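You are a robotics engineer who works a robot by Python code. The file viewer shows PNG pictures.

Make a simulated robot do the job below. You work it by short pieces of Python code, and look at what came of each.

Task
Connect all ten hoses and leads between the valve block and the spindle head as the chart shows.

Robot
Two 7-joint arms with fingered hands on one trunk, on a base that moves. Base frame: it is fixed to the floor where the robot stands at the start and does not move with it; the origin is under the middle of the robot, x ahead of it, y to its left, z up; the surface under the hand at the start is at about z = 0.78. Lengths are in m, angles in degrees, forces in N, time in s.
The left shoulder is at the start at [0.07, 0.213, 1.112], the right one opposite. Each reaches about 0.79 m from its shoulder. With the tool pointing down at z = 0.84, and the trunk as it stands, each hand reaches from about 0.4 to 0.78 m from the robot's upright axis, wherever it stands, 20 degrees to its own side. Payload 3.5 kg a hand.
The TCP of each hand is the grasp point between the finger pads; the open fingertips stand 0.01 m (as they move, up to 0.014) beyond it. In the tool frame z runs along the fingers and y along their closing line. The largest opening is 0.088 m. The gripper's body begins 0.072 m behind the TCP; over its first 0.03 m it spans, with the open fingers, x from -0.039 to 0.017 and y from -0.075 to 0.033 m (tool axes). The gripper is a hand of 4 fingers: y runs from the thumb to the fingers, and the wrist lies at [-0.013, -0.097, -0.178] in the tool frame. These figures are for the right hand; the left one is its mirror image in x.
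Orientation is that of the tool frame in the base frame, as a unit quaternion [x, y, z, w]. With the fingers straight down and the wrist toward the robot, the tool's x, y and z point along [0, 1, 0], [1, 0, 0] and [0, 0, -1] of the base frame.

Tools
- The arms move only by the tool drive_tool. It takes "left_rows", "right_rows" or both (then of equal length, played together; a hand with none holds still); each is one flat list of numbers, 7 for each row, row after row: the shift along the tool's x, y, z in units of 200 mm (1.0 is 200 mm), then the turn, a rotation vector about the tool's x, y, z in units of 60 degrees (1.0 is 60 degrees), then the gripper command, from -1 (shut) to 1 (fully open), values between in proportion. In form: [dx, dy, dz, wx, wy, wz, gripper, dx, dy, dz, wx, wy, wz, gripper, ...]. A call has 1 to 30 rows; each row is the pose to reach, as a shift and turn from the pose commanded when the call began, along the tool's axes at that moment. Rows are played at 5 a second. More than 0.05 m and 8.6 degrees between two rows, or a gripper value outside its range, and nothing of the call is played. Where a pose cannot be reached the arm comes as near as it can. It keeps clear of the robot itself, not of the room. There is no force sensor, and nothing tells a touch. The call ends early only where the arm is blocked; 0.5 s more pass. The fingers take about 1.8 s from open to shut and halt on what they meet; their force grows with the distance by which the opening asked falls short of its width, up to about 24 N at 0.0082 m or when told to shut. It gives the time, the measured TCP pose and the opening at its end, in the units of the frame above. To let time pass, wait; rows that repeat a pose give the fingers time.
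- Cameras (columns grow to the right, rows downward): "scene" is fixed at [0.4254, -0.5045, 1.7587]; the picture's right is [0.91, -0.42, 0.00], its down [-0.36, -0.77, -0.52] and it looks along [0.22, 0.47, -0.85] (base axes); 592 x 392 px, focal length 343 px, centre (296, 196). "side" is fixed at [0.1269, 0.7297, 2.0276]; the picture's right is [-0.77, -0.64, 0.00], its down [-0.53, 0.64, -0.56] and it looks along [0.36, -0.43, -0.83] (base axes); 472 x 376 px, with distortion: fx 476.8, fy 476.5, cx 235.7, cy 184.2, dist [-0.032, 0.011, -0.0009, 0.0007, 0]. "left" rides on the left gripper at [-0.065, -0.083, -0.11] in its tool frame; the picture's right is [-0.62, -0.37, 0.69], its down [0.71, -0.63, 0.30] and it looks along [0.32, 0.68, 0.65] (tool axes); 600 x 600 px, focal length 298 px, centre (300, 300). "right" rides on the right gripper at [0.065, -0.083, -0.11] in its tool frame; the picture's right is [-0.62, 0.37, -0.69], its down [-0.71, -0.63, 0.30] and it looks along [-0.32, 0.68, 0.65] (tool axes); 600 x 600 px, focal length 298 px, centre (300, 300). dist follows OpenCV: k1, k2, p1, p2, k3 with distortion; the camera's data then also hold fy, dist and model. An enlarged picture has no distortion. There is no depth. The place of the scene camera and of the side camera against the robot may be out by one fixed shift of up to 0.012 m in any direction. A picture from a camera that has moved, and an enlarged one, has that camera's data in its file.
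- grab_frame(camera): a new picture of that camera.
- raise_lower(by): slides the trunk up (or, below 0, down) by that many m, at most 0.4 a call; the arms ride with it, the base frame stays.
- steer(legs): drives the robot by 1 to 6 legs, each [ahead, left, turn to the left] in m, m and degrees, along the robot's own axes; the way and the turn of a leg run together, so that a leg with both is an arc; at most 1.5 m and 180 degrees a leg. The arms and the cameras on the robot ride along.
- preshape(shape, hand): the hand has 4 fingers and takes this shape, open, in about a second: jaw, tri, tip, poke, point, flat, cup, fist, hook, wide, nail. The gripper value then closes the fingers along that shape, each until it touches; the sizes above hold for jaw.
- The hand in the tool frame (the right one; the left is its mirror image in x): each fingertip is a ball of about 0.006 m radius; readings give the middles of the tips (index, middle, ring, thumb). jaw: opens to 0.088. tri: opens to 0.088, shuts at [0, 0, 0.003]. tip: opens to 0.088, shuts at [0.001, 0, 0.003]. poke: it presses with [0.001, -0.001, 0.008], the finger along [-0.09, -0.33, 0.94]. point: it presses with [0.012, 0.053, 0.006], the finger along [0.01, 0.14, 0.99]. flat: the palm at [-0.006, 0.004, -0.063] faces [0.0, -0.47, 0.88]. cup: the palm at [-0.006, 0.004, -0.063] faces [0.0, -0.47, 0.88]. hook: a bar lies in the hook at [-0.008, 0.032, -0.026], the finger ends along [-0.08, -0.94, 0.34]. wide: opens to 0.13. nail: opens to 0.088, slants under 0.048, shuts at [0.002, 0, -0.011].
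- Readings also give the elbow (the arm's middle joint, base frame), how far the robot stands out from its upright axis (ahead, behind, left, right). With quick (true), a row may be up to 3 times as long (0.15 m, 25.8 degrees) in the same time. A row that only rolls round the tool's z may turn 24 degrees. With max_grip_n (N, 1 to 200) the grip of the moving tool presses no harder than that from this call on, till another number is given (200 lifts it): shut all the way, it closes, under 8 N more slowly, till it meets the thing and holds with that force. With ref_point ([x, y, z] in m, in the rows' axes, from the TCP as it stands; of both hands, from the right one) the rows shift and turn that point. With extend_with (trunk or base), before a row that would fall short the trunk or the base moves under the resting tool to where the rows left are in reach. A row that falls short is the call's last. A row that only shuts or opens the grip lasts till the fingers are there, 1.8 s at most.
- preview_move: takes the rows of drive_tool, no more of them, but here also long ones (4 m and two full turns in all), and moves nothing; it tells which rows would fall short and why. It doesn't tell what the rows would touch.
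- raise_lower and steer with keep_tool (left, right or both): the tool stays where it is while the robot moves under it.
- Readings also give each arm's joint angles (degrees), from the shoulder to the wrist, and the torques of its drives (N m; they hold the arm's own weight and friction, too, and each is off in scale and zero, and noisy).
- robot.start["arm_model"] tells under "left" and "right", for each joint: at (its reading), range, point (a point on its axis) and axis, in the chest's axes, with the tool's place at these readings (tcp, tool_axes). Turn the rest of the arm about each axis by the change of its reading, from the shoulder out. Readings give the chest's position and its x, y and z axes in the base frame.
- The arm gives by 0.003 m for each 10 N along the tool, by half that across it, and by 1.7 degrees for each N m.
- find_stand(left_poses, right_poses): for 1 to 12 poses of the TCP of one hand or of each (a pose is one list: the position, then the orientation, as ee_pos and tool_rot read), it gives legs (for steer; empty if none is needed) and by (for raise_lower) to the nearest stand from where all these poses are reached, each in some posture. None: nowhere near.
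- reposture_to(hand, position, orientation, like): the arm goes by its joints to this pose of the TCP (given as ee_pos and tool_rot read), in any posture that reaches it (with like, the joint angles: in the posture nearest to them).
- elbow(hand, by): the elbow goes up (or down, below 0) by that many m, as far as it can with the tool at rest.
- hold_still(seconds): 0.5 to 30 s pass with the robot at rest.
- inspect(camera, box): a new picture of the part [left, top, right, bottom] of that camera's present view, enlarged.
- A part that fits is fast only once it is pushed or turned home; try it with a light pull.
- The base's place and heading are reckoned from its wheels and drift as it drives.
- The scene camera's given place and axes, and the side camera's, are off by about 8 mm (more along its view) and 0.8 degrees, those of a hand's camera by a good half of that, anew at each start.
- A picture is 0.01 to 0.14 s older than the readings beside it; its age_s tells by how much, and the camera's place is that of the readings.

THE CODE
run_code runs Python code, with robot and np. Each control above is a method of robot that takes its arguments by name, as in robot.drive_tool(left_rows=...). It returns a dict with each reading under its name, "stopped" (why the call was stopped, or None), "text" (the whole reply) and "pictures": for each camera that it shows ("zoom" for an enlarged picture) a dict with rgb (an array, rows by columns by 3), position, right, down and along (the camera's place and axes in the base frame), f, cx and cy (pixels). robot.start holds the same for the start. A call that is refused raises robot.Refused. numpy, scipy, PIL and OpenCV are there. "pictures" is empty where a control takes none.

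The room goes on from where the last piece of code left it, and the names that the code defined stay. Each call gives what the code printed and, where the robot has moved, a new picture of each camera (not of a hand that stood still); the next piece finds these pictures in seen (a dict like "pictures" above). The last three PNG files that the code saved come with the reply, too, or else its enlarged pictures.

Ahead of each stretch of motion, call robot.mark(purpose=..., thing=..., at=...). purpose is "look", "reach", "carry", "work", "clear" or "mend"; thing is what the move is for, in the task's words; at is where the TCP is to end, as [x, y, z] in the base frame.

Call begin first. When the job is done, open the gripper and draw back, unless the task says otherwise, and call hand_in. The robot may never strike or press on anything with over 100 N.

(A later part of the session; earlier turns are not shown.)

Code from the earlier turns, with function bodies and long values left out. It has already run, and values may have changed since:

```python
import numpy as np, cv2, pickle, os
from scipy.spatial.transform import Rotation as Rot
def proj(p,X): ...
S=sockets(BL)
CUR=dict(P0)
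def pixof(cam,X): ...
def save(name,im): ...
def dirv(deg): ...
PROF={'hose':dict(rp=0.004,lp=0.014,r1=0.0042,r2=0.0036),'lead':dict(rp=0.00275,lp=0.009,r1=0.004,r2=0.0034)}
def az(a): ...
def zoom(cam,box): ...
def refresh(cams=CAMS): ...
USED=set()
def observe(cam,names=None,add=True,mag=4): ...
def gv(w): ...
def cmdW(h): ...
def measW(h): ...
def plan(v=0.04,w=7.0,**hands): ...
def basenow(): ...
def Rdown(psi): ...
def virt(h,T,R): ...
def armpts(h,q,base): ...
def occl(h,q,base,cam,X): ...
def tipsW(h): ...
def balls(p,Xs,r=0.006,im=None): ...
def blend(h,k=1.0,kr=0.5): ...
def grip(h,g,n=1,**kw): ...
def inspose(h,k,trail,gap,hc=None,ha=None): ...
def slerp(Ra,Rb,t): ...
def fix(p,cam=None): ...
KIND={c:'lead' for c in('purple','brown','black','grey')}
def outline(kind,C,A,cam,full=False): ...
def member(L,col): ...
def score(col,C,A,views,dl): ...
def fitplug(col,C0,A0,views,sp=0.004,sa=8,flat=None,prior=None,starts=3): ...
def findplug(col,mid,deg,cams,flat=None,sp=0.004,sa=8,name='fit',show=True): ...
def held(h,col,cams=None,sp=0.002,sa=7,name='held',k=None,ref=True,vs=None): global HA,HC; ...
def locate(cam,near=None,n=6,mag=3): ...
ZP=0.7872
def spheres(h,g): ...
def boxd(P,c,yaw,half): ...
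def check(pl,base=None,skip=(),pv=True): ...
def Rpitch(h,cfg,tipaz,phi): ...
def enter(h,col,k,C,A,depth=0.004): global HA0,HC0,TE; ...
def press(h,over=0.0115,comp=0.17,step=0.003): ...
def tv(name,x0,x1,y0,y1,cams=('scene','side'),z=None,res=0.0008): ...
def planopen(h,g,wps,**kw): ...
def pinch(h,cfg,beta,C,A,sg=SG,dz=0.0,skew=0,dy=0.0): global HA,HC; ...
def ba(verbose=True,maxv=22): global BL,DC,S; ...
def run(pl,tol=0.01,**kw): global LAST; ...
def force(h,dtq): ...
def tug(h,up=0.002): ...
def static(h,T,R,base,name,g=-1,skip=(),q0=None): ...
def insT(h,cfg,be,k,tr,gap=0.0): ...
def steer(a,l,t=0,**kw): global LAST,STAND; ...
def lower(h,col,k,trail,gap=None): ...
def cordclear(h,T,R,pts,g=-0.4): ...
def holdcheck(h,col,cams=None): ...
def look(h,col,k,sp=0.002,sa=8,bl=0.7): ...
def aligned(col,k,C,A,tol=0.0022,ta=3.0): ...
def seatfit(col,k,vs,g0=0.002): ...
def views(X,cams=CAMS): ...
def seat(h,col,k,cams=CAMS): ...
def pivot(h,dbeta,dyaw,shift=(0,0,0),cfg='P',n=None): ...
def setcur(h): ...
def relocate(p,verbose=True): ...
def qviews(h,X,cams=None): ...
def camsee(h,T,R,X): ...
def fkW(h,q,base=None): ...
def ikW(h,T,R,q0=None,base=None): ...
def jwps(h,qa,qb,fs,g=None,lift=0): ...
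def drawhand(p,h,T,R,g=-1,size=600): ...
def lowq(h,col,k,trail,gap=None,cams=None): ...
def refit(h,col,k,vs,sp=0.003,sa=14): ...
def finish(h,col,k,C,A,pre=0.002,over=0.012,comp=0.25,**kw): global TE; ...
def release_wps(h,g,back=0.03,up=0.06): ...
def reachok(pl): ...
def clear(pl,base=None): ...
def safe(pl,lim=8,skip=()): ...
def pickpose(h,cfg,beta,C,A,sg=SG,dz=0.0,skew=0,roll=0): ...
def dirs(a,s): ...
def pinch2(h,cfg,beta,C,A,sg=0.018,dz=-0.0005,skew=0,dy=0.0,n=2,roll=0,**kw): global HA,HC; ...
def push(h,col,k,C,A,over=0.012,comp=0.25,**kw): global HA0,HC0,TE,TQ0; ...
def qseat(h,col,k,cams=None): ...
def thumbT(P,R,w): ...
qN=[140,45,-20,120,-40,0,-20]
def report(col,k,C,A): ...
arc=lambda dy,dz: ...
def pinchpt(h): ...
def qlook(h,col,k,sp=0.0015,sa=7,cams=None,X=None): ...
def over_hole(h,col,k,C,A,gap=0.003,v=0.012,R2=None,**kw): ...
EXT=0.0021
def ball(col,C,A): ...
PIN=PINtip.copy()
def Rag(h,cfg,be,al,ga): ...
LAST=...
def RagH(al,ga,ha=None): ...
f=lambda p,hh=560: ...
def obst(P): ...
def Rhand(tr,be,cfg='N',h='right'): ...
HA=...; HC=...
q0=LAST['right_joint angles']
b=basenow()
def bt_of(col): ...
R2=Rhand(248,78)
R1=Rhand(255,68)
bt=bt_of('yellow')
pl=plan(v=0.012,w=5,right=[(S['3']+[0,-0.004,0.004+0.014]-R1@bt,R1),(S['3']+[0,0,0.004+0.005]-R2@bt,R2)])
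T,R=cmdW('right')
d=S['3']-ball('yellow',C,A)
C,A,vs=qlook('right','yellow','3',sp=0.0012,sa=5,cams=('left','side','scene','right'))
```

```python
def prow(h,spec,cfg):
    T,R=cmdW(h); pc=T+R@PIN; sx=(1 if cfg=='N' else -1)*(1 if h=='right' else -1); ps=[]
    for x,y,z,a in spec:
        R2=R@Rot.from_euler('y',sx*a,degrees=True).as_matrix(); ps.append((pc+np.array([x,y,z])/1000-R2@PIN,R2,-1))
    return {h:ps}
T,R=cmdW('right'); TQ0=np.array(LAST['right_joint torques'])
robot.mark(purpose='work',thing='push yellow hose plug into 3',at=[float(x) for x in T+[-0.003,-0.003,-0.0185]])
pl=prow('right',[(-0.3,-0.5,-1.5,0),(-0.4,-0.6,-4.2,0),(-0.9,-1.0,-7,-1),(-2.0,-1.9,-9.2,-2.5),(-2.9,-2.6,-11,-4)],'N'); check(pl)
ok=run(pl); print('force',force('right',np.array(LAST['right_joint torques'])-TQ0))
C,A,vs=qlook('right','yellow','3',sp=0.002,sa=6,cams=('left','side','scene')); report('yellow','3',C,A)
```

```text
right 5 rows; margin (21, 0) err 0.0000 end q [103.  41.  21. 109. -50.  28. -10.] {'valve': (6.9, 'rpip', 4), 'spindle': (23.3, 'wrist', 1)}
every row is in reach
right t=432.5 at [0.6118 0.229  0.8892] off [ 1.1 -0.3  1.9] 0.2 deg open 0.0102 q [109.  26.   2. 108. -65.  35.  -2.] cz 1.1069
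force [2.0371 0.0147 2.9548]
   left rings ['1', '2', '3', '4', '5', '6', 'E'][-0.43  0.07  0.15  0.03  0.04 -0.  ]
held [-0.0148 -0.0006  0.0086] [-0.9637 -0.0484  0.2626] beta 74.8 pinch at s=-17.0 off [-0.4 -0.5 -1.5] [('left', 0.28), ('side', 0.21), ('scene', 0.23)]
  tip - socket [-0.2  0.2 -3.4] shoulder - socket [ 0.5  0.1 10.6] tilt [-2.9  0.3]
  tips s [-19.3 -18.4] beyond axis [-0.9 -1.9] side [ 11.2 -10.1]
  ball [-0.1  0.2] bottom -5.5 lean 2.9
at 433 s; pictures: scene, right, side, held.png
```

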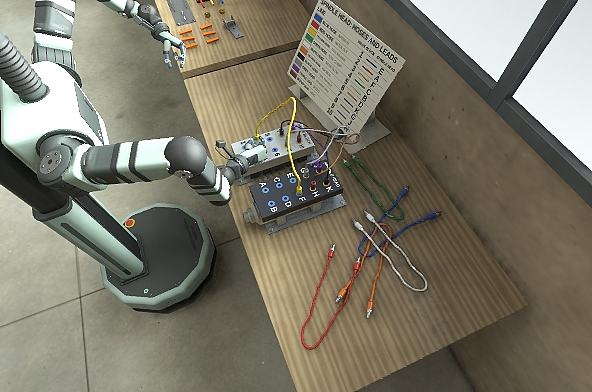

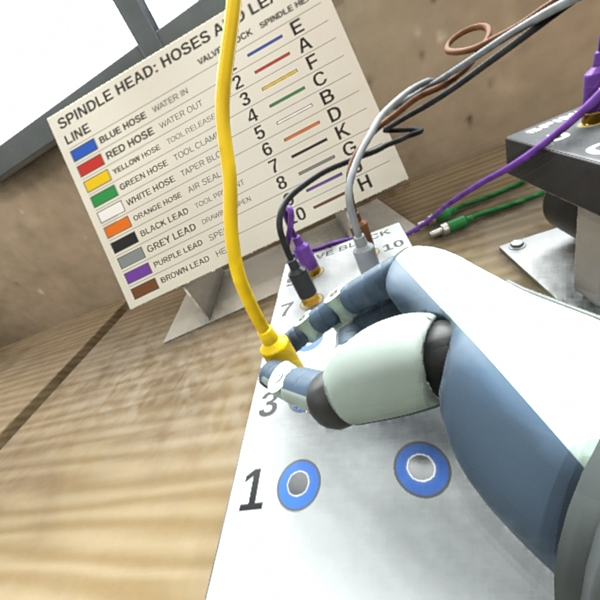

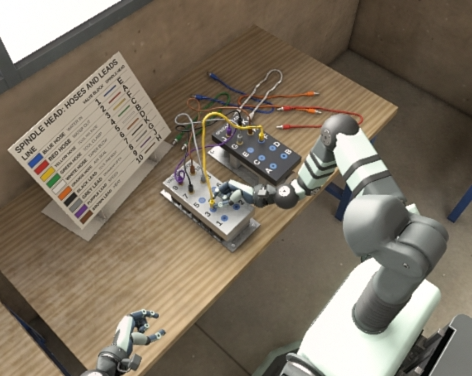

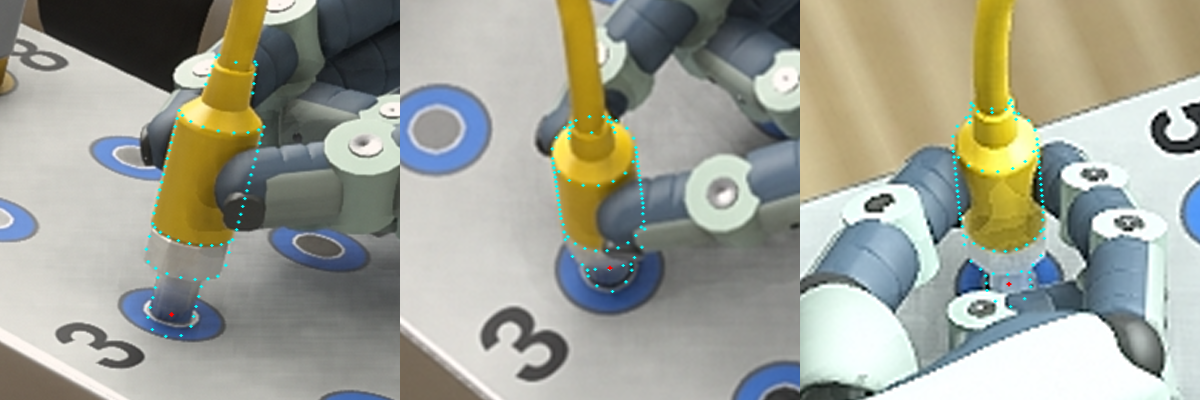

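```python
pl=prow('right',[(-0.7,0.1,-2.2,-3),(-1.4,0.3,-5.2,-7),(-1.9,0.6,-8.2,-11),(-2.2,0.9,-11.2,-15),(-2.3,1.1,-14.2,-19),(-2.4,1.2,-17.2,-22),(-2.5,1.3,-19.6,-23),(-2.6,1.3,-21.2,-23)],'N'); check(pl)
T,R=cmdW('right'); R2=pl['right'][-1][1]; TE=T+R@PIN+np.array([-0.5,0.3,-10+2.0])/1000-R2@PIN
ok=run(pl,tol=0.025); print('force',force('right',np.array(LAST['right_joint torques'])-TQ0))
USED.add('3'); C,A,vs=qseat('right','yellow','3',cams=('left','side','scene'))
```

```text
right 8 rows; margin (26, 0) err 0.0000 end q [120.  29.  14. 114. -21.  35.   5.] {'valve': (-1.0, 'itip', 7), 'spindle': (30.6, 'wrist', 0)}
every row is in reach
right t=434.7 at [0.6088 0.2299 0.8759] off [ 0.5 -1.2  8.7] 1.1 deg open 0.0097 q [124.  14.  -0. 115. -35.  38.  14.] cz 1.1072
force [ 3.7649 -0.301  14.395 ]
   left rings ['1', '2', '5'][ 0.08  0.01 -0.   -0.02 -0.   -0.08]
seat yellow 3 gap 0.5 xy [0.1 0. ] top leans [1.6 1.5] [('left', 0.24), ('side', 0.18), ('scene', 0.14)]
at 435 s; pictures: scene, right, side, seat.png
```

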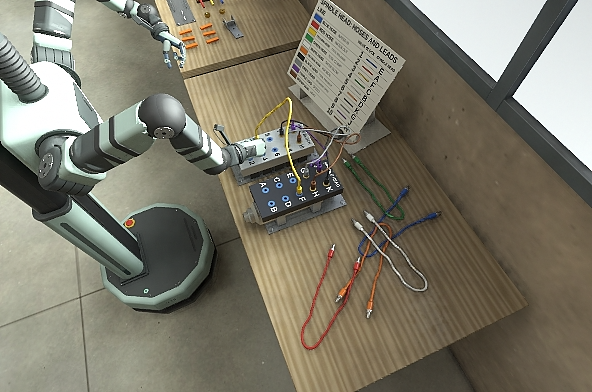

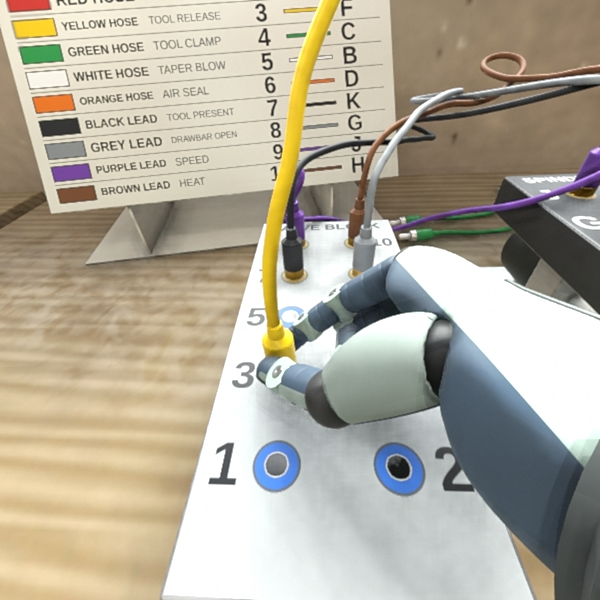

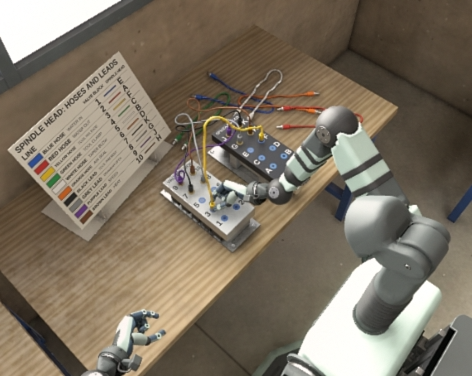

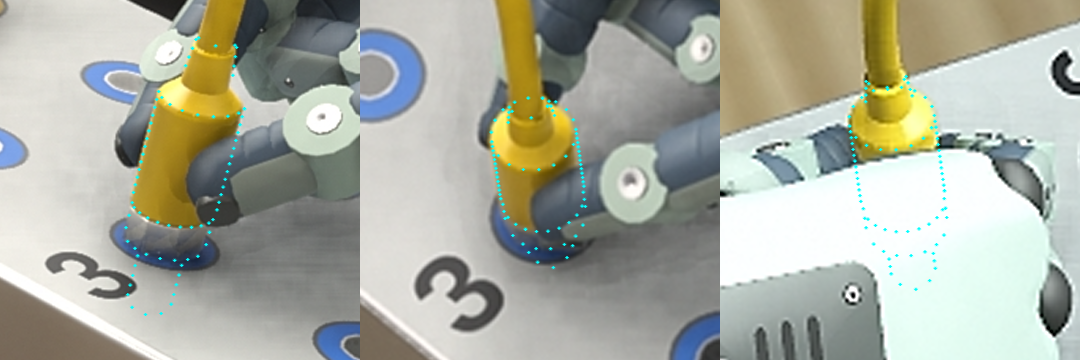

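```python
ok=tug('right',0.001); C,A,vs=qseat('right','yellow','3',cams=('left','side','scene'))
refresh()
def cloud(col,lo,hi,cams=('scene','side','left'),step=0.003,need=None,hue=None):
    lo,hi=np.array(lo),np.array(hi); G=np.stack(np.meshgrid(*[np.arange(lo[i],hi[i],step) for i in range(3)],indexing='ij'),-1).reshape(-1,3); cnt=np.zeros(len(G),int)
    cs=np.array([[x,y,z] for x in(lo[0],hi[0]) for y in(lo[1],hi[1]) for z in(lo[2],hi[2])])
    for c in cams:
        uv=np.array([pixof(c,X)[0] for X in cs]); H,W=CUR[c]['rgb'].shape[:2]; a=np.maximum(uv.min(0),0); b=np.minimum(uv.max(0),[W,H])
        p=fix(zoom(c,[a[0],a[1],b[0],b[1]])); hsv=cv2.cvtColor(p['rgb'],cv2.COLOR_RGB2HSV).astype(int); h0,dh,s0,v0=hue or CH_[col]
        m=((np.abs((hsv[...,0]-h0+90)%180-90)<=dh)&(hsv[...,1]>=s0)&(hsv[...,2]>=v0)).astype(np.uint8); m=cv2.dilate(m,np.ones((3,3),np.uint8))
        u=proj(p,G); ok=(u[:,0]>=0)&(u[:,0]<m.shape[1])&(u[:,1]>=0)&(u[:,1]<m.shape[0]); ui=u[ok].astype(int); cnt[ok]+=m[ui[:,1],ui[:,0]]
    return G[cnt>=(need or len(cams))]
CH_={'yellow':(25,5,150,130),'orange':(11,5,170,150),'red':(0,6,140,110),'blue':(110,10,120,50),'green':(68,18,90,40)}
def thin(P,r=0.02):
    out=[]; P=P.copy()
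    while len(P): m=np.linalg.norm(P-P[0],axis=1)<r; out.append(P[m].mean(0)); P=P[~m]
    return np.array(out)
PY=cloud('yellow',[0.55,-0.08,0.88],[0.85,0.32,1.18]); o=thin(PY); print(np.round(o[np.argsort(o[:,1])],3))
tv('tv',0.40,1.08,-0.5,0.15,res=0.0009)
```

```text
right t=435.8 at [0.6093 0.2303 0.8802] off [-1.1  0.2 -1.2] 0.3 deg open 0.0094 q [126.  14.  -0. 116. -33.  37.  16.] cz 1.1071
force on hand [-4.2 -0.  -1.8]
   left rings ['1', '2', '5'][ 0.15  0.02  0.29 -0.05 -0.01 -0.01]
seat yellow 3 gap 0.6 xy [-0.2 -0.2] top leans [0.1 1.6] [('left', 0.23), ('side', 0.18), ('scene', 0.11)]
[[ 0.643 -0.028  0.913]
 [ 0.643 -0.027  0.933]
 [ 0.644 -0.027  0.953]
 [ 0.643 -0.018  0.964]
 [ 0.637  0.003  0.985]
 [ 0.636  0.027  1.005]
 [ 0.637  0.037  1.009]
 [ 0.643  0.068  1.031]
 [ 0.647  0.08   1.043]
 [ 0.655  0.09   1.06 ]
 [ 0.662  0.098  1.077]
 [ 0.669  0.11   1.091]
 [ 0.675  0.128  1.102]
 [ 0.678  0.147  1.1  ]
 [ 0.685  0.149  1.063]
 [ 0.685  0.151  1.046]
 [ 0.681  0.153  1.088]
 [ 0.676  0.162  1.082]
 [ 0.67   0.174  1.064]
 [ 0.663  0.186  1.045]
 [ 0.657  0.195  1.027]
 [ 0.649  0.206  1.009]
 [ 0.642  0.215  0.992]
 [ 0.634  0.221  0.973]
 [ 0.625  0.226  0.955]
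 [ 0.617  0.231  0.938]
 [ 0.612  0.233  0.919]
 [ 0.611  0.236  0.893]]
at 436 s; pictures: scene, right, side, seat.png, tv.png
```

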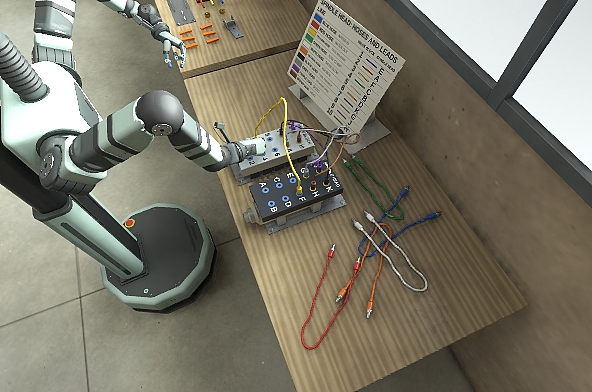

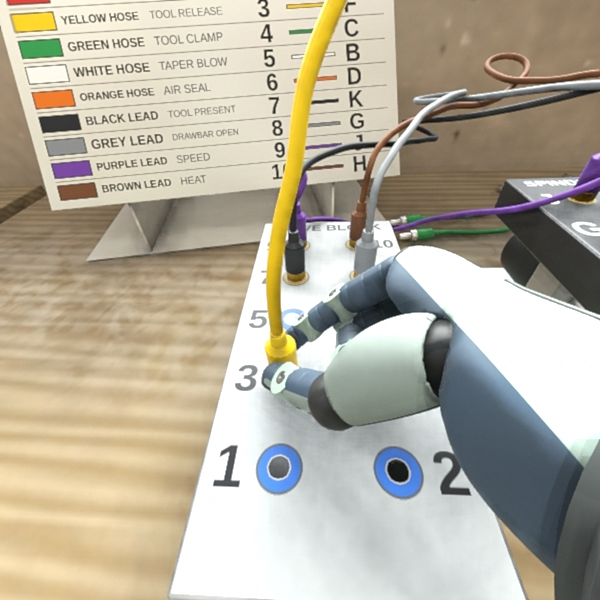

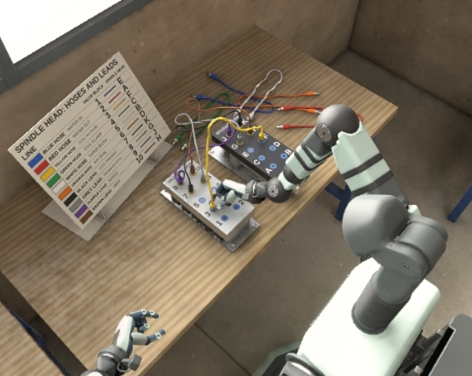

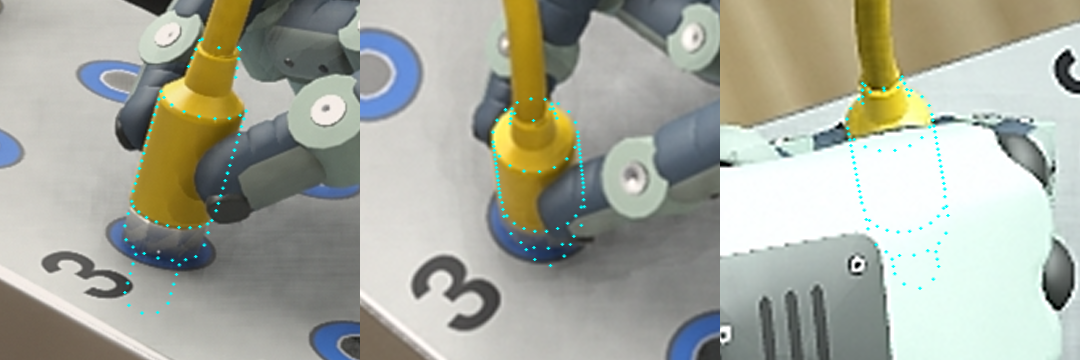

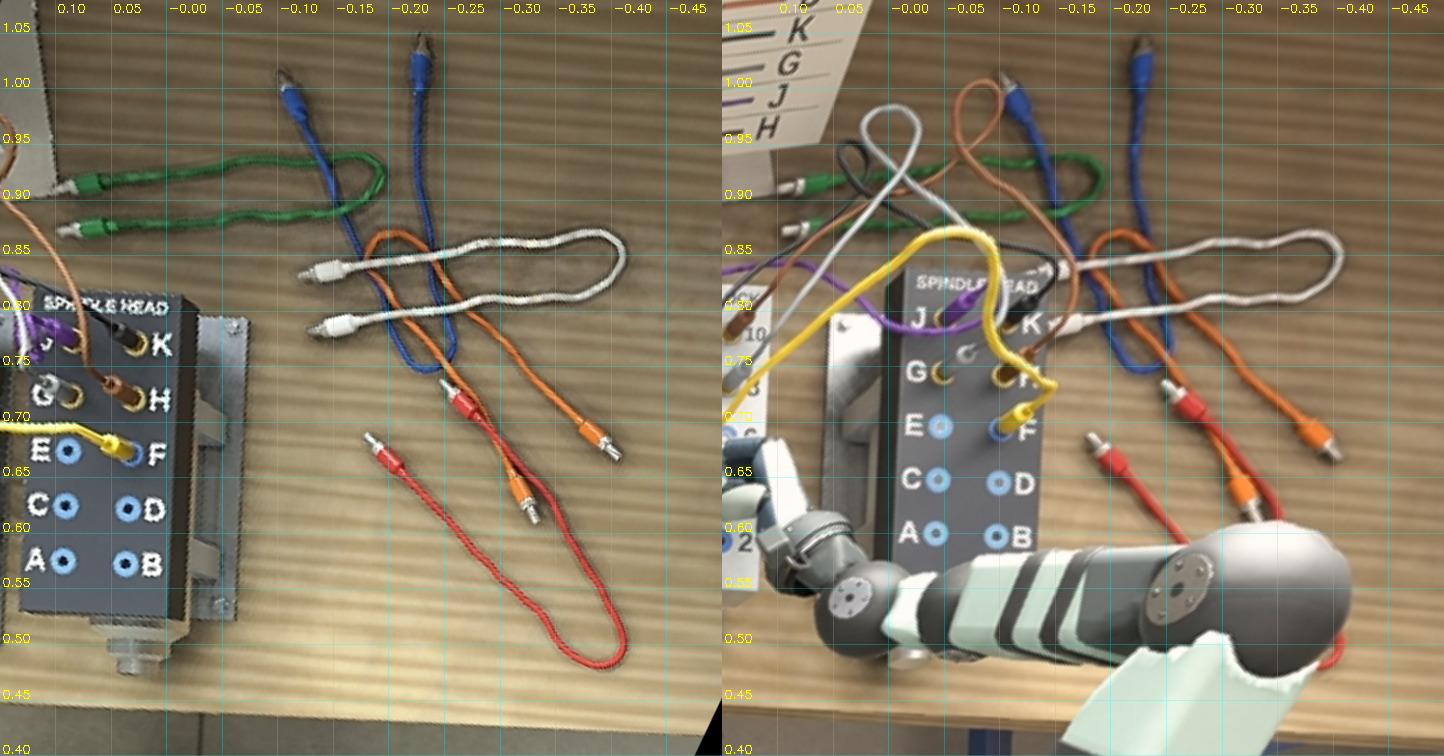

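```python
def fork(th,r,y,x0=0.627,z0=0.925,yaw=0,ahead=0.018):
    t=np.radians(th); ey=np.array([np.sin(t),0,np.cos(t)]); ez=np.array([np.cos(t),0,-np.sin(t)])
    R=np.stack([np.cross(ey,ez),ey,ez],1); Rz=Rot.from_euler('z',yaw,degrees=True).as_matrix()
    return np.array([x0,y,z0])+Rz@(r*ey+ahead*ez),Rz@R
g=gv(0.027); gw=gv(0.055); T,R=cmdW('right')
F0=fork(16,0.182,0.137,ahead=-0.05); F1=fork(18,0.182,0.137); F2=fork(40,0.178,0.134); F3=fork(62,0.170,0.13); F4=fork(60,0.175,0.13,ahead=-0.07)
wr=[(T-R[:,2]*0.03,R,g,0.02),(T+[-0.03,-0.06,0.075],slerp(R,F0[1],0.3),g),(np.array([0.585,0.14,1.06]),slerp(R,F0[1],0.75),gw),F0+(gw,)]
pl=planopen('right',g,wr,w=7); print(safe(pl))
q=LAST['right_joint angles']
for n,Fk in zip('01234',(F0,F1,F2,F3,F4)): q=static('right',*Fk,basenow(),n+str(np.round(Fk[0],3)),g=gw,q0=q)
print(min((min(cordclear('right',T_,R_,PY[PY[:,2]>0.93],g_).values(),default=9),i) for i,(T_,R_,g_) in enumerate(pl['right'])))
```

```text
right 15 rows; margin (6, 11) err 0.0000 end q [  76.   59.   84.  126.  -67.   45. -145.] {'valve': (16.8, 'itip', 0), 'p3': (3.3, 'ttip', 0)}
True
0[0.629 0.137 1.114]   [147  -2  -3 128   5  93   9] e 0.000 m 16 {}
1[0.7   0.137 1.093]   [137  -3  -4 111   4  83  10] e 0.000 m 20 {}
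2[0.755 0.134 1.05 ]   [136   8   3  98  -5  48 -12] e 0.000 m 31 {}
3[0.786 0.13  0.989]   [127  13  13  79   6  16 -16] e 0.000 m 36 {}
4[0.744 0.13  1.073]   [142  21  21  91  16  15 -22] e 0.000 m 28 {}
(9, 0)
at 436 s; pictures: scene, side
```

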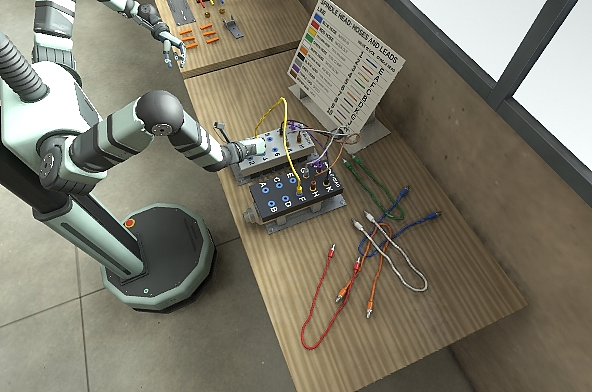

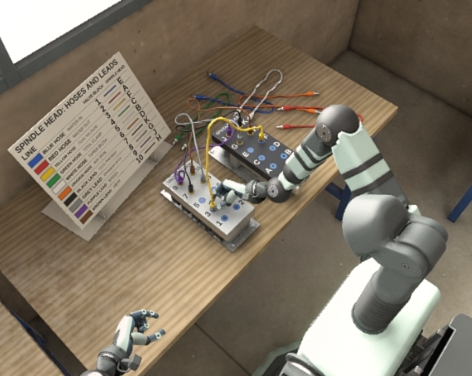

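```python
full=planopen('right',g,wr+[F1+(gw,),F2+(gw,),F3+(gw,),F4+(gw,)],w=7)
if reachok(full):
    robot.mark(purpose='clear',thing='yellow hose plug in 3',at=[float(x) for x in wr[1][0]]); grip('right',g)
    robot.mark(purpose='reach',thing='arch of the yellow hose',at=[float(x) for x in F1[0]]); ok=run(pl)
    refresh(); PY=cloud('yellow',[0.55,-0.08,0.95],[0.85,0.32,1.18],cams=('right','side','left')); o=thin(PY); print(np.round(o[np.argsort(-o[:,2])][:5],3))
    C,A,vs=qseat('right','yellow','3',cams=('left','side'))
```

```text
right t=437.7 at [0.6104 0.2307 0.8822] off [0.  0.6 0.8] 0.2 deg open 0.0293 q [126.  14.  -0. 116. -33.  37.  16.] cz 1.1072
right t=441.1 at [0.6288 0.137  1.1146] off [-0.3 -0.   0.9] 0.3 deg open 0.0518 q [  92.   58.   63.  126.  -76.   47. -143.] cz 1.1077
[[0.686 0.142 1.098]
 [0.681 0.12  1.097]
 [0.685 0.155 1.094]
 [0.681 0.161 1.084]
 [0.67  0.1   1.076]]
   left rings ['1', '2', '4', '5', '6', 'E'][-0.54 -0.19  0.09 -0.02 -0.07  0.04]
seat yellow 3 gap 1.3 xy [-0.  0.] top leans [-0.7  2. ] [('left', 0.25), ('side', 0.21)]
at 441 s; pictures: scene, right, side, seat.png
```

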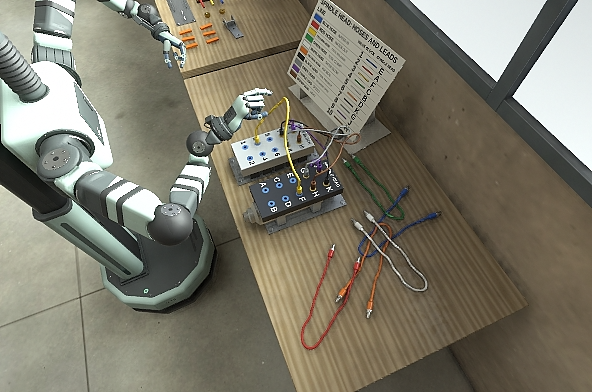

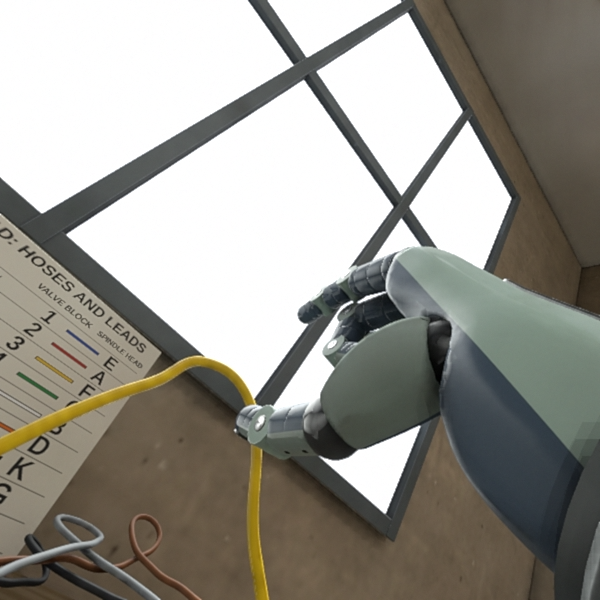

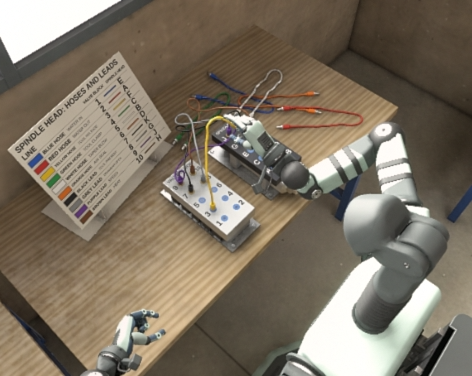

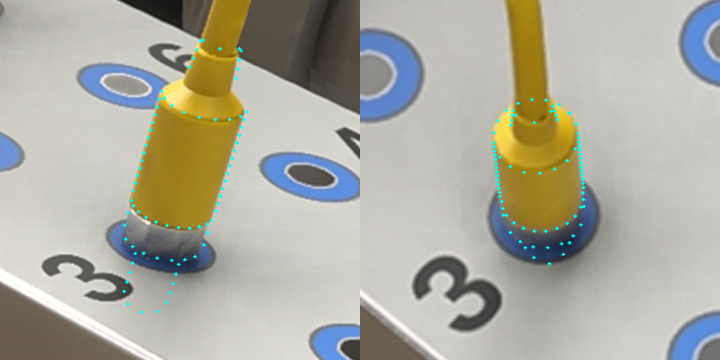

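```python
F1=fork(20,0.183,0.137); F2=fork(42,0.178,0.134); F3=fork(64,0.170,0.13); F4=fork(58,0.178,0.13,ahead=-0.08)
pl=plan(v=0.03,w=6,right=[F1+(gw,),F2+(gw,),F3+(gw,0.02),F4+(gw,)])
if safe(pl):
    robot.mark(purpose='work',thing='bend the yellow hose over, clear of the free sockets',at=[float(x) for x in F3[0]]); ok=run(pl)
    refresh(); PY=cloud('yellow',[0.55,-0.08,0.93],[0.88,0.32,1.18],cams=('scene','side','left')); o=thin(PY); print(np.round(o[np.argsort(o[:,1])],3))
```

```text
right 15 rows; margin (15, 0) err 0.0000 end q [109.  46.  87.  90.  47.  32. -58.] {}
right t=444.6 at [0.7346 0.1306 1.0871] off [-1.   0.6 -0.1] 0.1 deg open 0.0521 q [107.  47.  90.  92.  48.  34. -58.] cz 1.1094
[[ 0.642 -0.027  0.933]
 [ 0.652  0.056  1.029]
 [ 0.657  0.066  1.039]
 [ 0.696  0.138  1.093]
 [ 0.674  0.17   1.059]
 [ 0.667  0.179  1.044]
 [ 0.659  0.187  1.025]
 [ 0.651  0.196  1.008]
 [ 0.644  0.207  0.992]
 [ 0.636  0.213  0.973]
 [ 0.627  0.22   0.956]
 [ 0.618  0.227  0.938]]
at 445 s; pictures: scene, right, side, 1580_zoom.png, 1581_zoom.png, 1582_zoom.png
```

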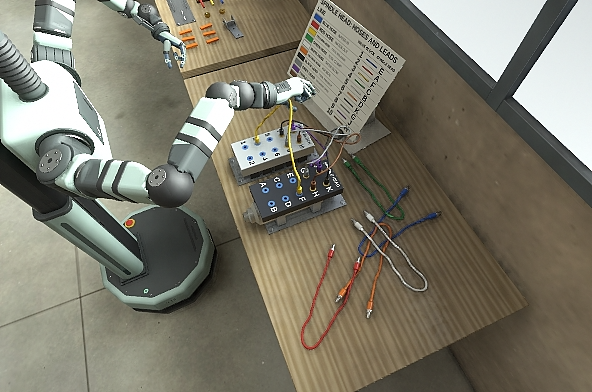

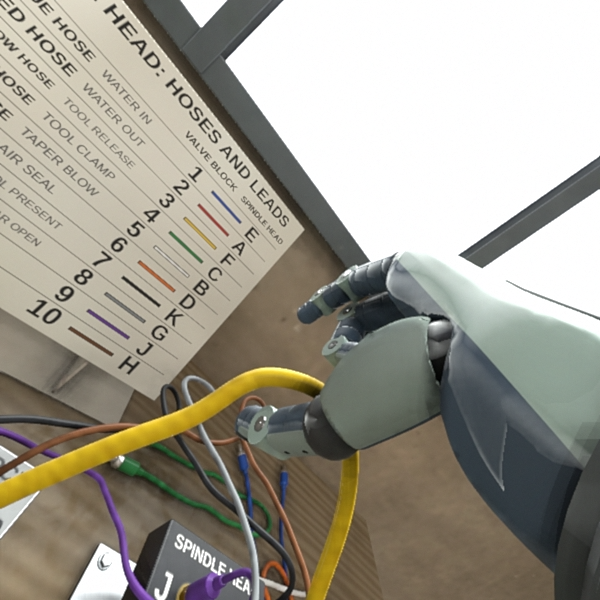

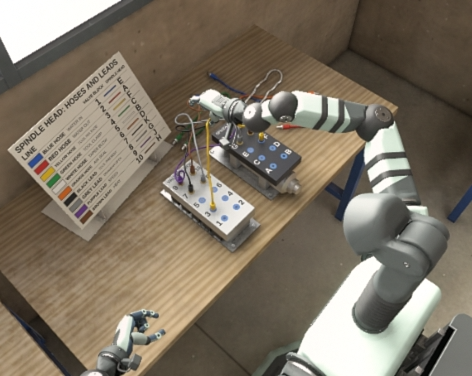

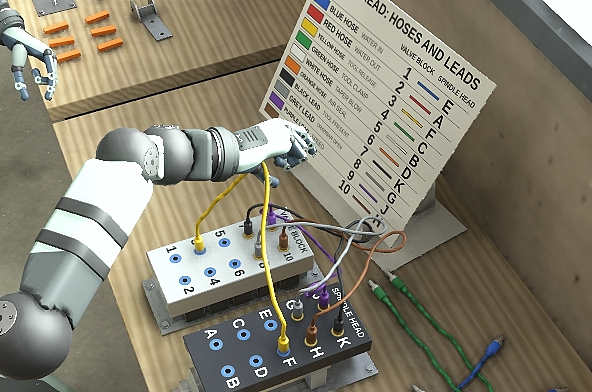

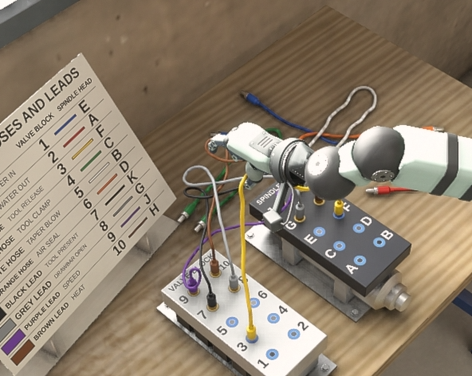

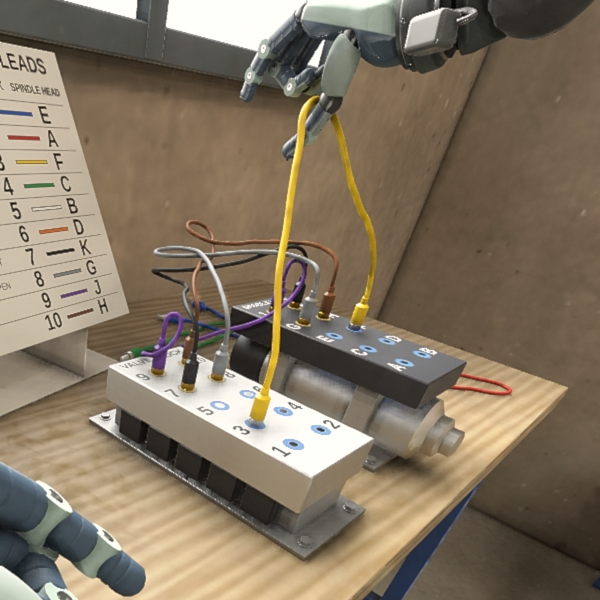

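```python
T,R=cmdW('right')
w1=(T-R[:,2]*0.055-R[:,1]*0.016,R,gw,0.02)
Co,Ao=findplug('orange',(0.69,-0.385),-135,('scene','side'),flat=0.7877,sp=0.005,sa=10,name='fit')
Co1,Ao1=findplug('orange',(0.635,-0.32),-155,('scene','side'),flat=0.7877,sp=0.005,sa=10,name='fit2')
qoN=[100,10,-26,60,33,-33,7]
for B in ([0.13,0.13,0,1.11],[0.16,0.15,0,1.11],[0.13,0.08,0,1.11]):
    print(B)
    static('right',*pickpose('right','N',48,Co,Ao,0.018),B,'pick o2',g=-0.35,q0=qoN)
    static('right',*pickpose('right','N',48,Co1,Ao1,0.018),B,'pick o1',g=-0.35,q0=qoN)
    for tr in (250,275): static('right',*insT('right','N',53,'D',tr),B,'D %d'%tr,q0=qN)
    for tr in (240,260): static('right',*insT('right','N',53,'6',tr),B,'6 %d'%tr,q0=qN)
```

```text
fit shoulder [ 0.6776 -0.3968  0.7877] dir -132.9 slope 0.0 [('scene', 0.49), ('side', 0.13)]
fit2 shoulder [ 0.6228 -0.3271  0.7877] dir -153.0 slope 0.0 [('scene', 0.46), ('side', 0.04)]
[0.13, 0.13, 0, 1.11]
pick o2                [ 92   3 -23  51  35 -27   6] e 0.000 m 26 {}
pick o1                [ 92  -4 -20  54  46 -44  17] e 0.000 m 19 {}
D 250                  [136  43  -1 135 -31  33 -14] e 0.000 m 9 {'spindle': (15, 'rdip'), 'pF': (22, 'itip')}
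D 275                  [135  44  -2 119 -34  -2 -20] e 0.000 m 25 {'spindle': (15, 'rpip'), 'pF': (14, 'mpip')}
6 240                  [101  11  60 112  46  60  49] e 0.000 m 32 {'valve': (14, 'rdip')}
6 260                  [111  16  38 112  -5  40  11] e 0.000 m 32 {'valve': (15, 'rdip'), 'spindle': (15, 'flange'), 'p8': (20, 'idip')}
[0.16, 0.15, 0, 1.11]
pick o2                [ 97   6 -20  62  35 -19   6] e 0.000 m 29 {}
pick o1                [ 98   0 -16  66  47 -35  18] e 0.000 m 23 {}
D 250                  [140  48 -11 140 -37  30 -23] e 0.000 m 4 {'spindle': (15, 'rdip'), 'pF': (22, 'itip')}
D 275                  [140  44 -12 124 -38  -4 -24] e 0.000 m 20 {'spindle': (15, 'rpip'), 'pF': (14, 'mpip')}
6 240                  [ 95  17  68 120  58  66  52] e 0.000 m 24 {'valve': (14, 'rdip')}
6 260                  [112  19  35 120 -10  45   5] e 0.000 m 24 {'valve': (15, 'rdip'), 'spindle': (15, 'flange'), 'p8': (20, 'idip')}
[0.13, 0.08, 0, 1.11]
pick o2                [ 94  -1 -17  55  42 -27   6] e 0.000 m 22 {}
pick o1                [ 93  -8 -14  55  54 -45  15] e 0.000 m 15 {}
D 250                  [130  37  11 136 -26  43  -7] e 0.000 m 8 {'spindle': (15, 'rdip'), 'pF': (22, 'itip')}
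D 275                  [131  40   7 122 -31   6 -18] e 0.000 m 22 {'spindle': (15, 'rpip'), 'pF': (14, 'mpip')}
6 240                  [ 96   4  68 104  55  59  51] e 0.000 m 27 {'valve': (14, 'rdip')}
6 260                  [107  10  46 107   5  42  16] e 0.000 m 33 {'valve': (15, 'rdip'), 'spindle': (15, 'flange'), 'p8': (20, 'idip')}
at 445 s; pictures: fit.png, fit2.png
```

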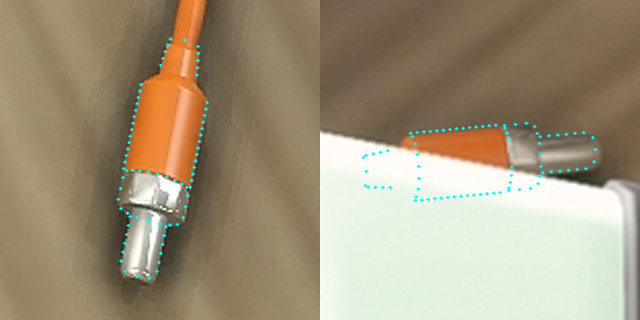

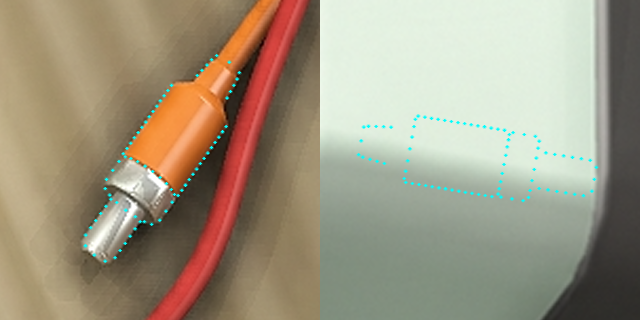

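```python
Tp,Rp=pickpose('right','N',48,Co,Ao,0.018); b=basenow(); dB=np.array([0.13-b[0],0.15-b[1],0]); g=gv(0.03)
wr=[w1,(np.array([0.60,0.06,1.14]),slerp(R,Rp,0.25),gw),(np.array([0.58,-0.07,1.04]),slerp(R,Rp,0.65),g),(Tp-dB+[0,0,0.15],Rp,g)]
pl=plan(v=0.04,w=7,right=wr); print(Tp-dB)
PYfull=np.array([[0.643,-0.027,0.95],[0.637,0.003,0.985],[0.636,0.03,1.005],[0.643,0.068,1.03],[0.662,0.098,1.077],[0.681,0.12,1.097],[0.686,0.142,1.098],[0.672,0.174,1.064],[0.65,0.2,1.01],[0.625,0.226,0.955]])
def dense(P,n=8): return np.vstack([np.linspace(P[i],P[i+1],n) for i in range(len(P)-1)])
print([cordclear('right',T_,R_,dense(PYfull),g_) for T_,R_,g_ in pl['right']])
if safe(pl): print('ok')
```

```text
[ 0.6164 -0.177   0.7899]
[{'tmcp': -3}, {'tip': -7}, {'ttip': -7}, {}, {}, {}, {}, {}, {}, {}, {}, {}, {}, {}, {'cam': -10}, {'cam': -14}]
right 16 rows; margin (10, 5) err 0.0000 end q [113.  12.  -3.  54.  57. -21. -25.] {'pF': (22.2, 'cam', 15)}
ok
at 445 s; pictures: scene, side
```

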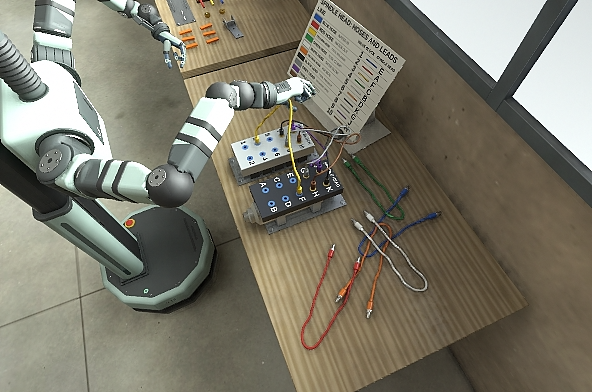

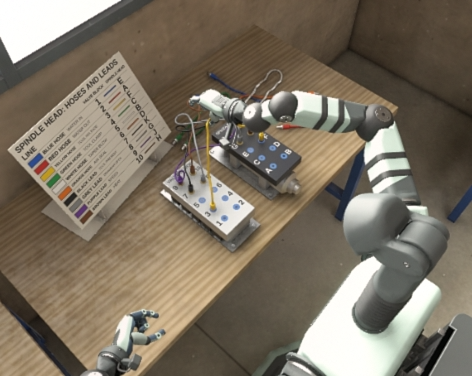

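```python
wr=[w1,(np.array([0.60,0.06,1.14]),slerp(R,Rp,0.25),gw),(np.array([0.56,-0.08,1.07]),slerp(R,Rp,0.65),g),(np.array([0.555,-0.215,1.0]),Rp,g)]
pl=plan(v=0.04,w=7,right=wr)
cc=[cordclear('right',T_,R_,dense(PYfull),g_) for T_,R_,g_ in pl['right']]; print(cc)
if safe(pl) and not any(cc[4:]):
    robot.mark(purpose='reach',thing='orange hose plug',at=[float(x) for x in Tp]); ok=run(pl)
    if ok:
        steer(dB[0],dB[1]); observe('left'); ba()
        pl=plan(v=0.04,right=[(Tp+[-0.005,-0.005,0.08],Rp),(Tp+[0,0,0.022],Rp,gv(0.028),0.025)])
        if safe(pl): ok=run(pl)
        refresh(); print(blend('right'))
        C1,A1=findplug('orange',Co-0.016*Ao,Ao,('right',),flat=0.7877,sp=0.004,sa=6,name='fit')
        C2,A2=findplug('orange',Co-0.016*Ao,Ao,('right','scene'),sp=0.003,sa=6,name='fit2')
```

```text
[{'tmcp': -3}, {'tip': -7}, {'ttip': -7}, {}, {}, {}, {}, {}, {}, {}, {}, {}, {}, {}, {}, {}]
right 16 rows; margin (9, 6) err 0.0000 end q [131.  19.  -6.  74.  56. -12. -27.] {}
right t=448.2 at [ 0.5545 -0.2157  1.0018] off [-0.5 -0.7  1.8] 0.3 deg open 0.0283 q [132.  29.  11.  71.  71.  -0. -37.] cz 1.1082
None [0.1275, 0.1483, 0.2]
left 1(-2.3,-1.5) 2(-2.2,-1.7) 4(-2.1,-1.7) 5(-2.1,-1.5) 6(-2.0,-1.7) A(-2.0,-2.4) B(-1.9,-2.7) C(-1.8,-2.5) D(-1.7,-2.8) E(-1.6,-2.6)
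ba: rms 0.18 valve shift [-0. -0. -0.] z 0.8601345979550664 odo [ 0.68  2.54 -0.28] left [0.6 1.8 2.1]| right [ 1.6 -2.   3.6] last [-0.02 -0.04 -0.03 -0.08 -0.02  0.01]
right 7 rows; margin (19, 0) err 0.0000 end q [ 94.  12.  -4.  44.  51. -19. -15.] {'table': (23.8, 'itip', 6)}
right t=452.4 at [ 0.692  -0.3798  0.8131] off [0.8 2.4 1.2] 0.3 deg open 0.0283 q [ 94.  17.  13.  40.  61.  -7. -27.] cz 1.1078
[ 1.0096 -0.9089 -0.1056]
fit shoulder [ 0.6793 -0.3958  0.7877] dir -132.8 slope 0.0 [('right', 0.42)]
fit2 shoulder [ 0.679  -0.3973  0.7869] dir -131.5 slope -1.3 [('right', 0.46), ('scene', 0.27)]
at 452 s; pictures: scene, right, left, side, fit.png, fit2.png
```

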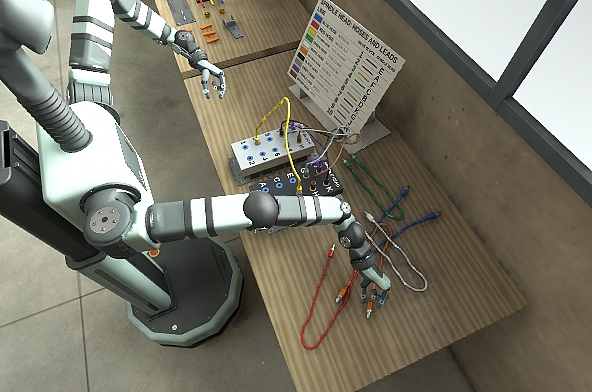

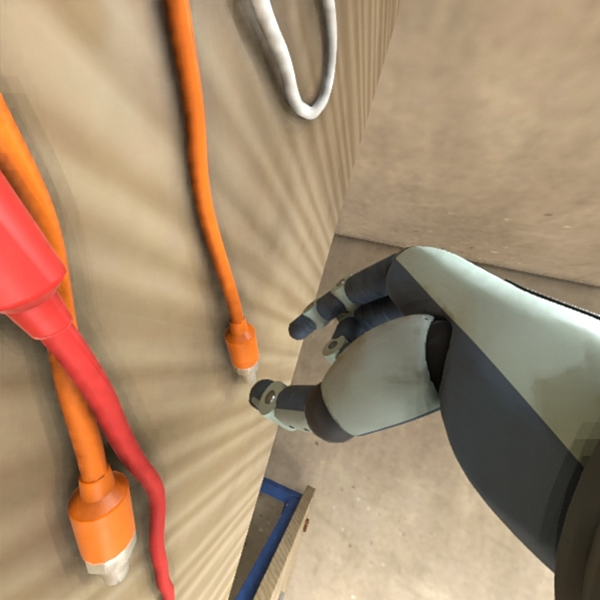

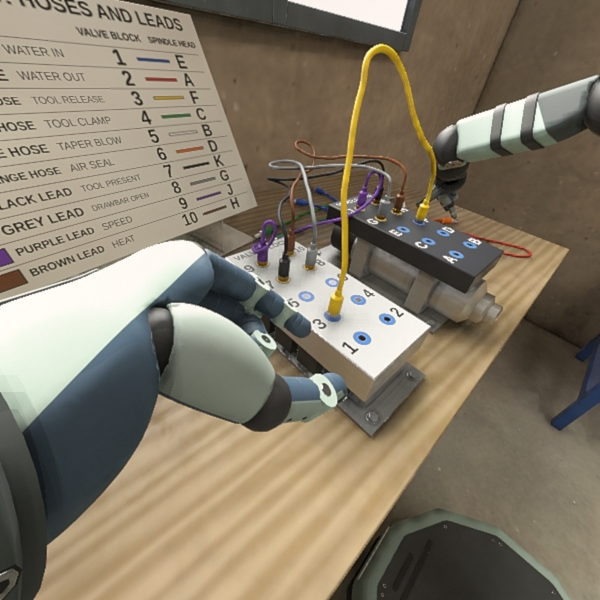

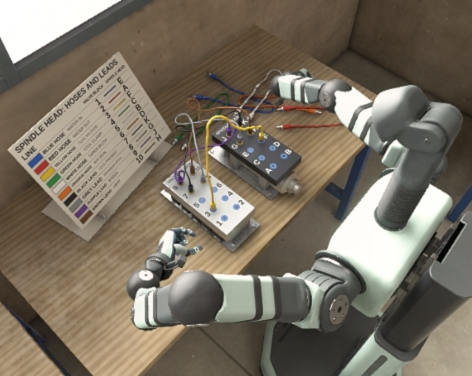

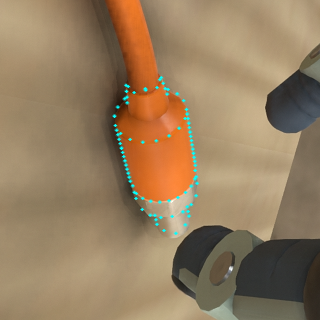

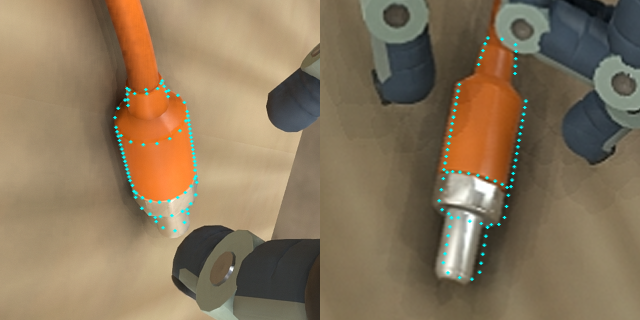

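```python
import inspect as _I
refresh()
save('ov',np.hstack([f(CUR['scene']),f(CUR['right'])]))
save('ov2',np.hstack([f(CUR['side']),f(CUR['left'])]))
Co,Ao=findplug('orange',np.array([0.679,-0.3967,0.7874])-0.016*dirv(-132),-132,('right','scene'),flat=True,sp=0.002,sa=5)
print(cmdW('right')[0],measW('right')[0])
```

```text
fit shoulder [ 0.6809 -0.396   1.    ] dir -133.5 slope 0.0 [('right', 0.0), ('scene', 0.08)]
[ 0.6925 -0.3803  0.813 ] [ 0.692  -0.3798  0.8131]
at 452 s; pictures: ov.png, ov2.png, fit.png
```

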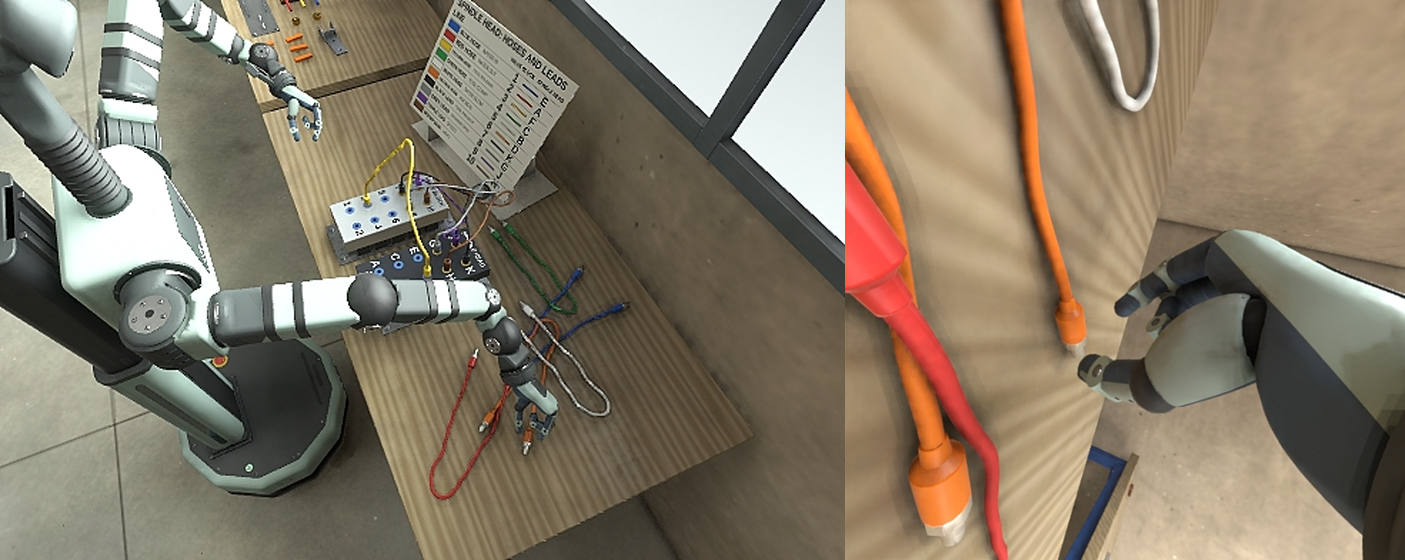

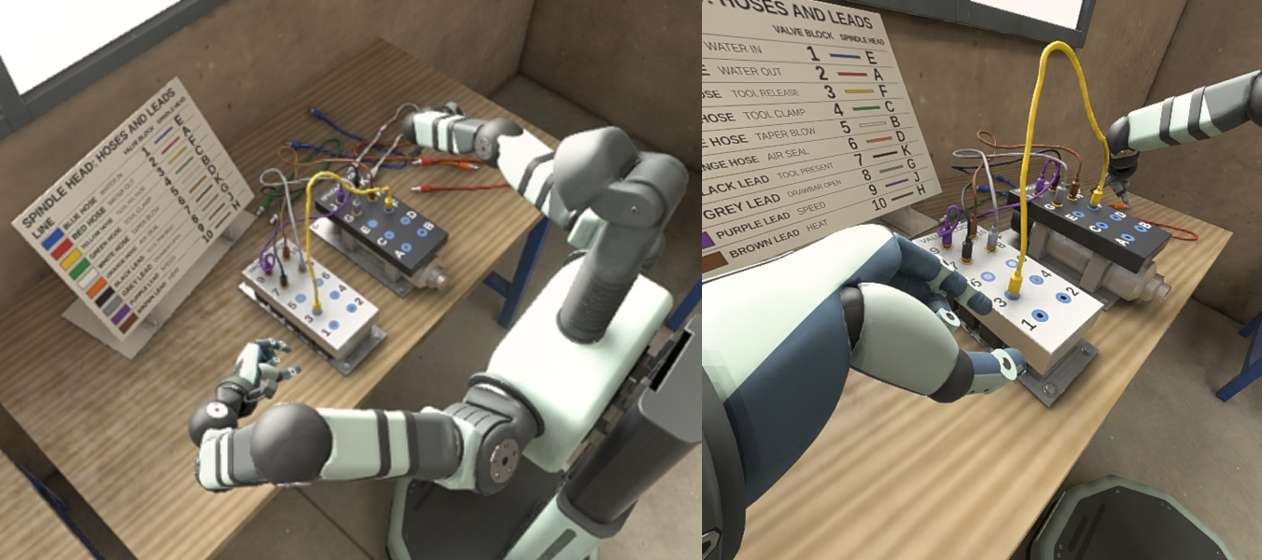

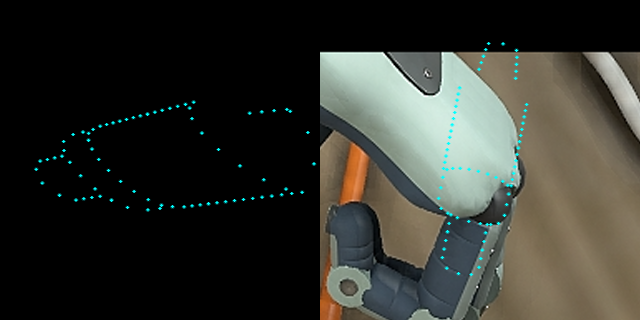

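```python
Co,Ao=findplug('orange',np.array([0.679,-0.3967,0.7874])-0.016*dirv(-132),-132,('right','scene'),flat=None,sp=0.002,sa=5)
Co2,Ao2=findplug('orange',np.array([0.679,-0.3967,0.7874])-0.016*dirv(-132),-132,('right','scene'),flat=ZP,sp=0.002,sa=5,name='fit2')
print(pickpose('right','N',48,Co,Ao,0.018,-0.0008)[0], pickpose('right','N',48,Co2,Ao2,0.018,-0.0008)[0])
```

```text
fit shoulder [ 0.6791 -0.3972  0.7868] dir -131.4 slope -1.6 [('right', 0.46), ('scene', 0.27)]
fit2 shoulder [ 0.6789 -0.3972  0.7872] dir -132.4 slope 0.0 [('right', 0.47), ('scene', 0.24)]
[ 0.6923 -0.3823  0.7888] [ 0.6924 -0.3824  0.7886]
at 452 s; pictures: fit.png, fit2.png
```

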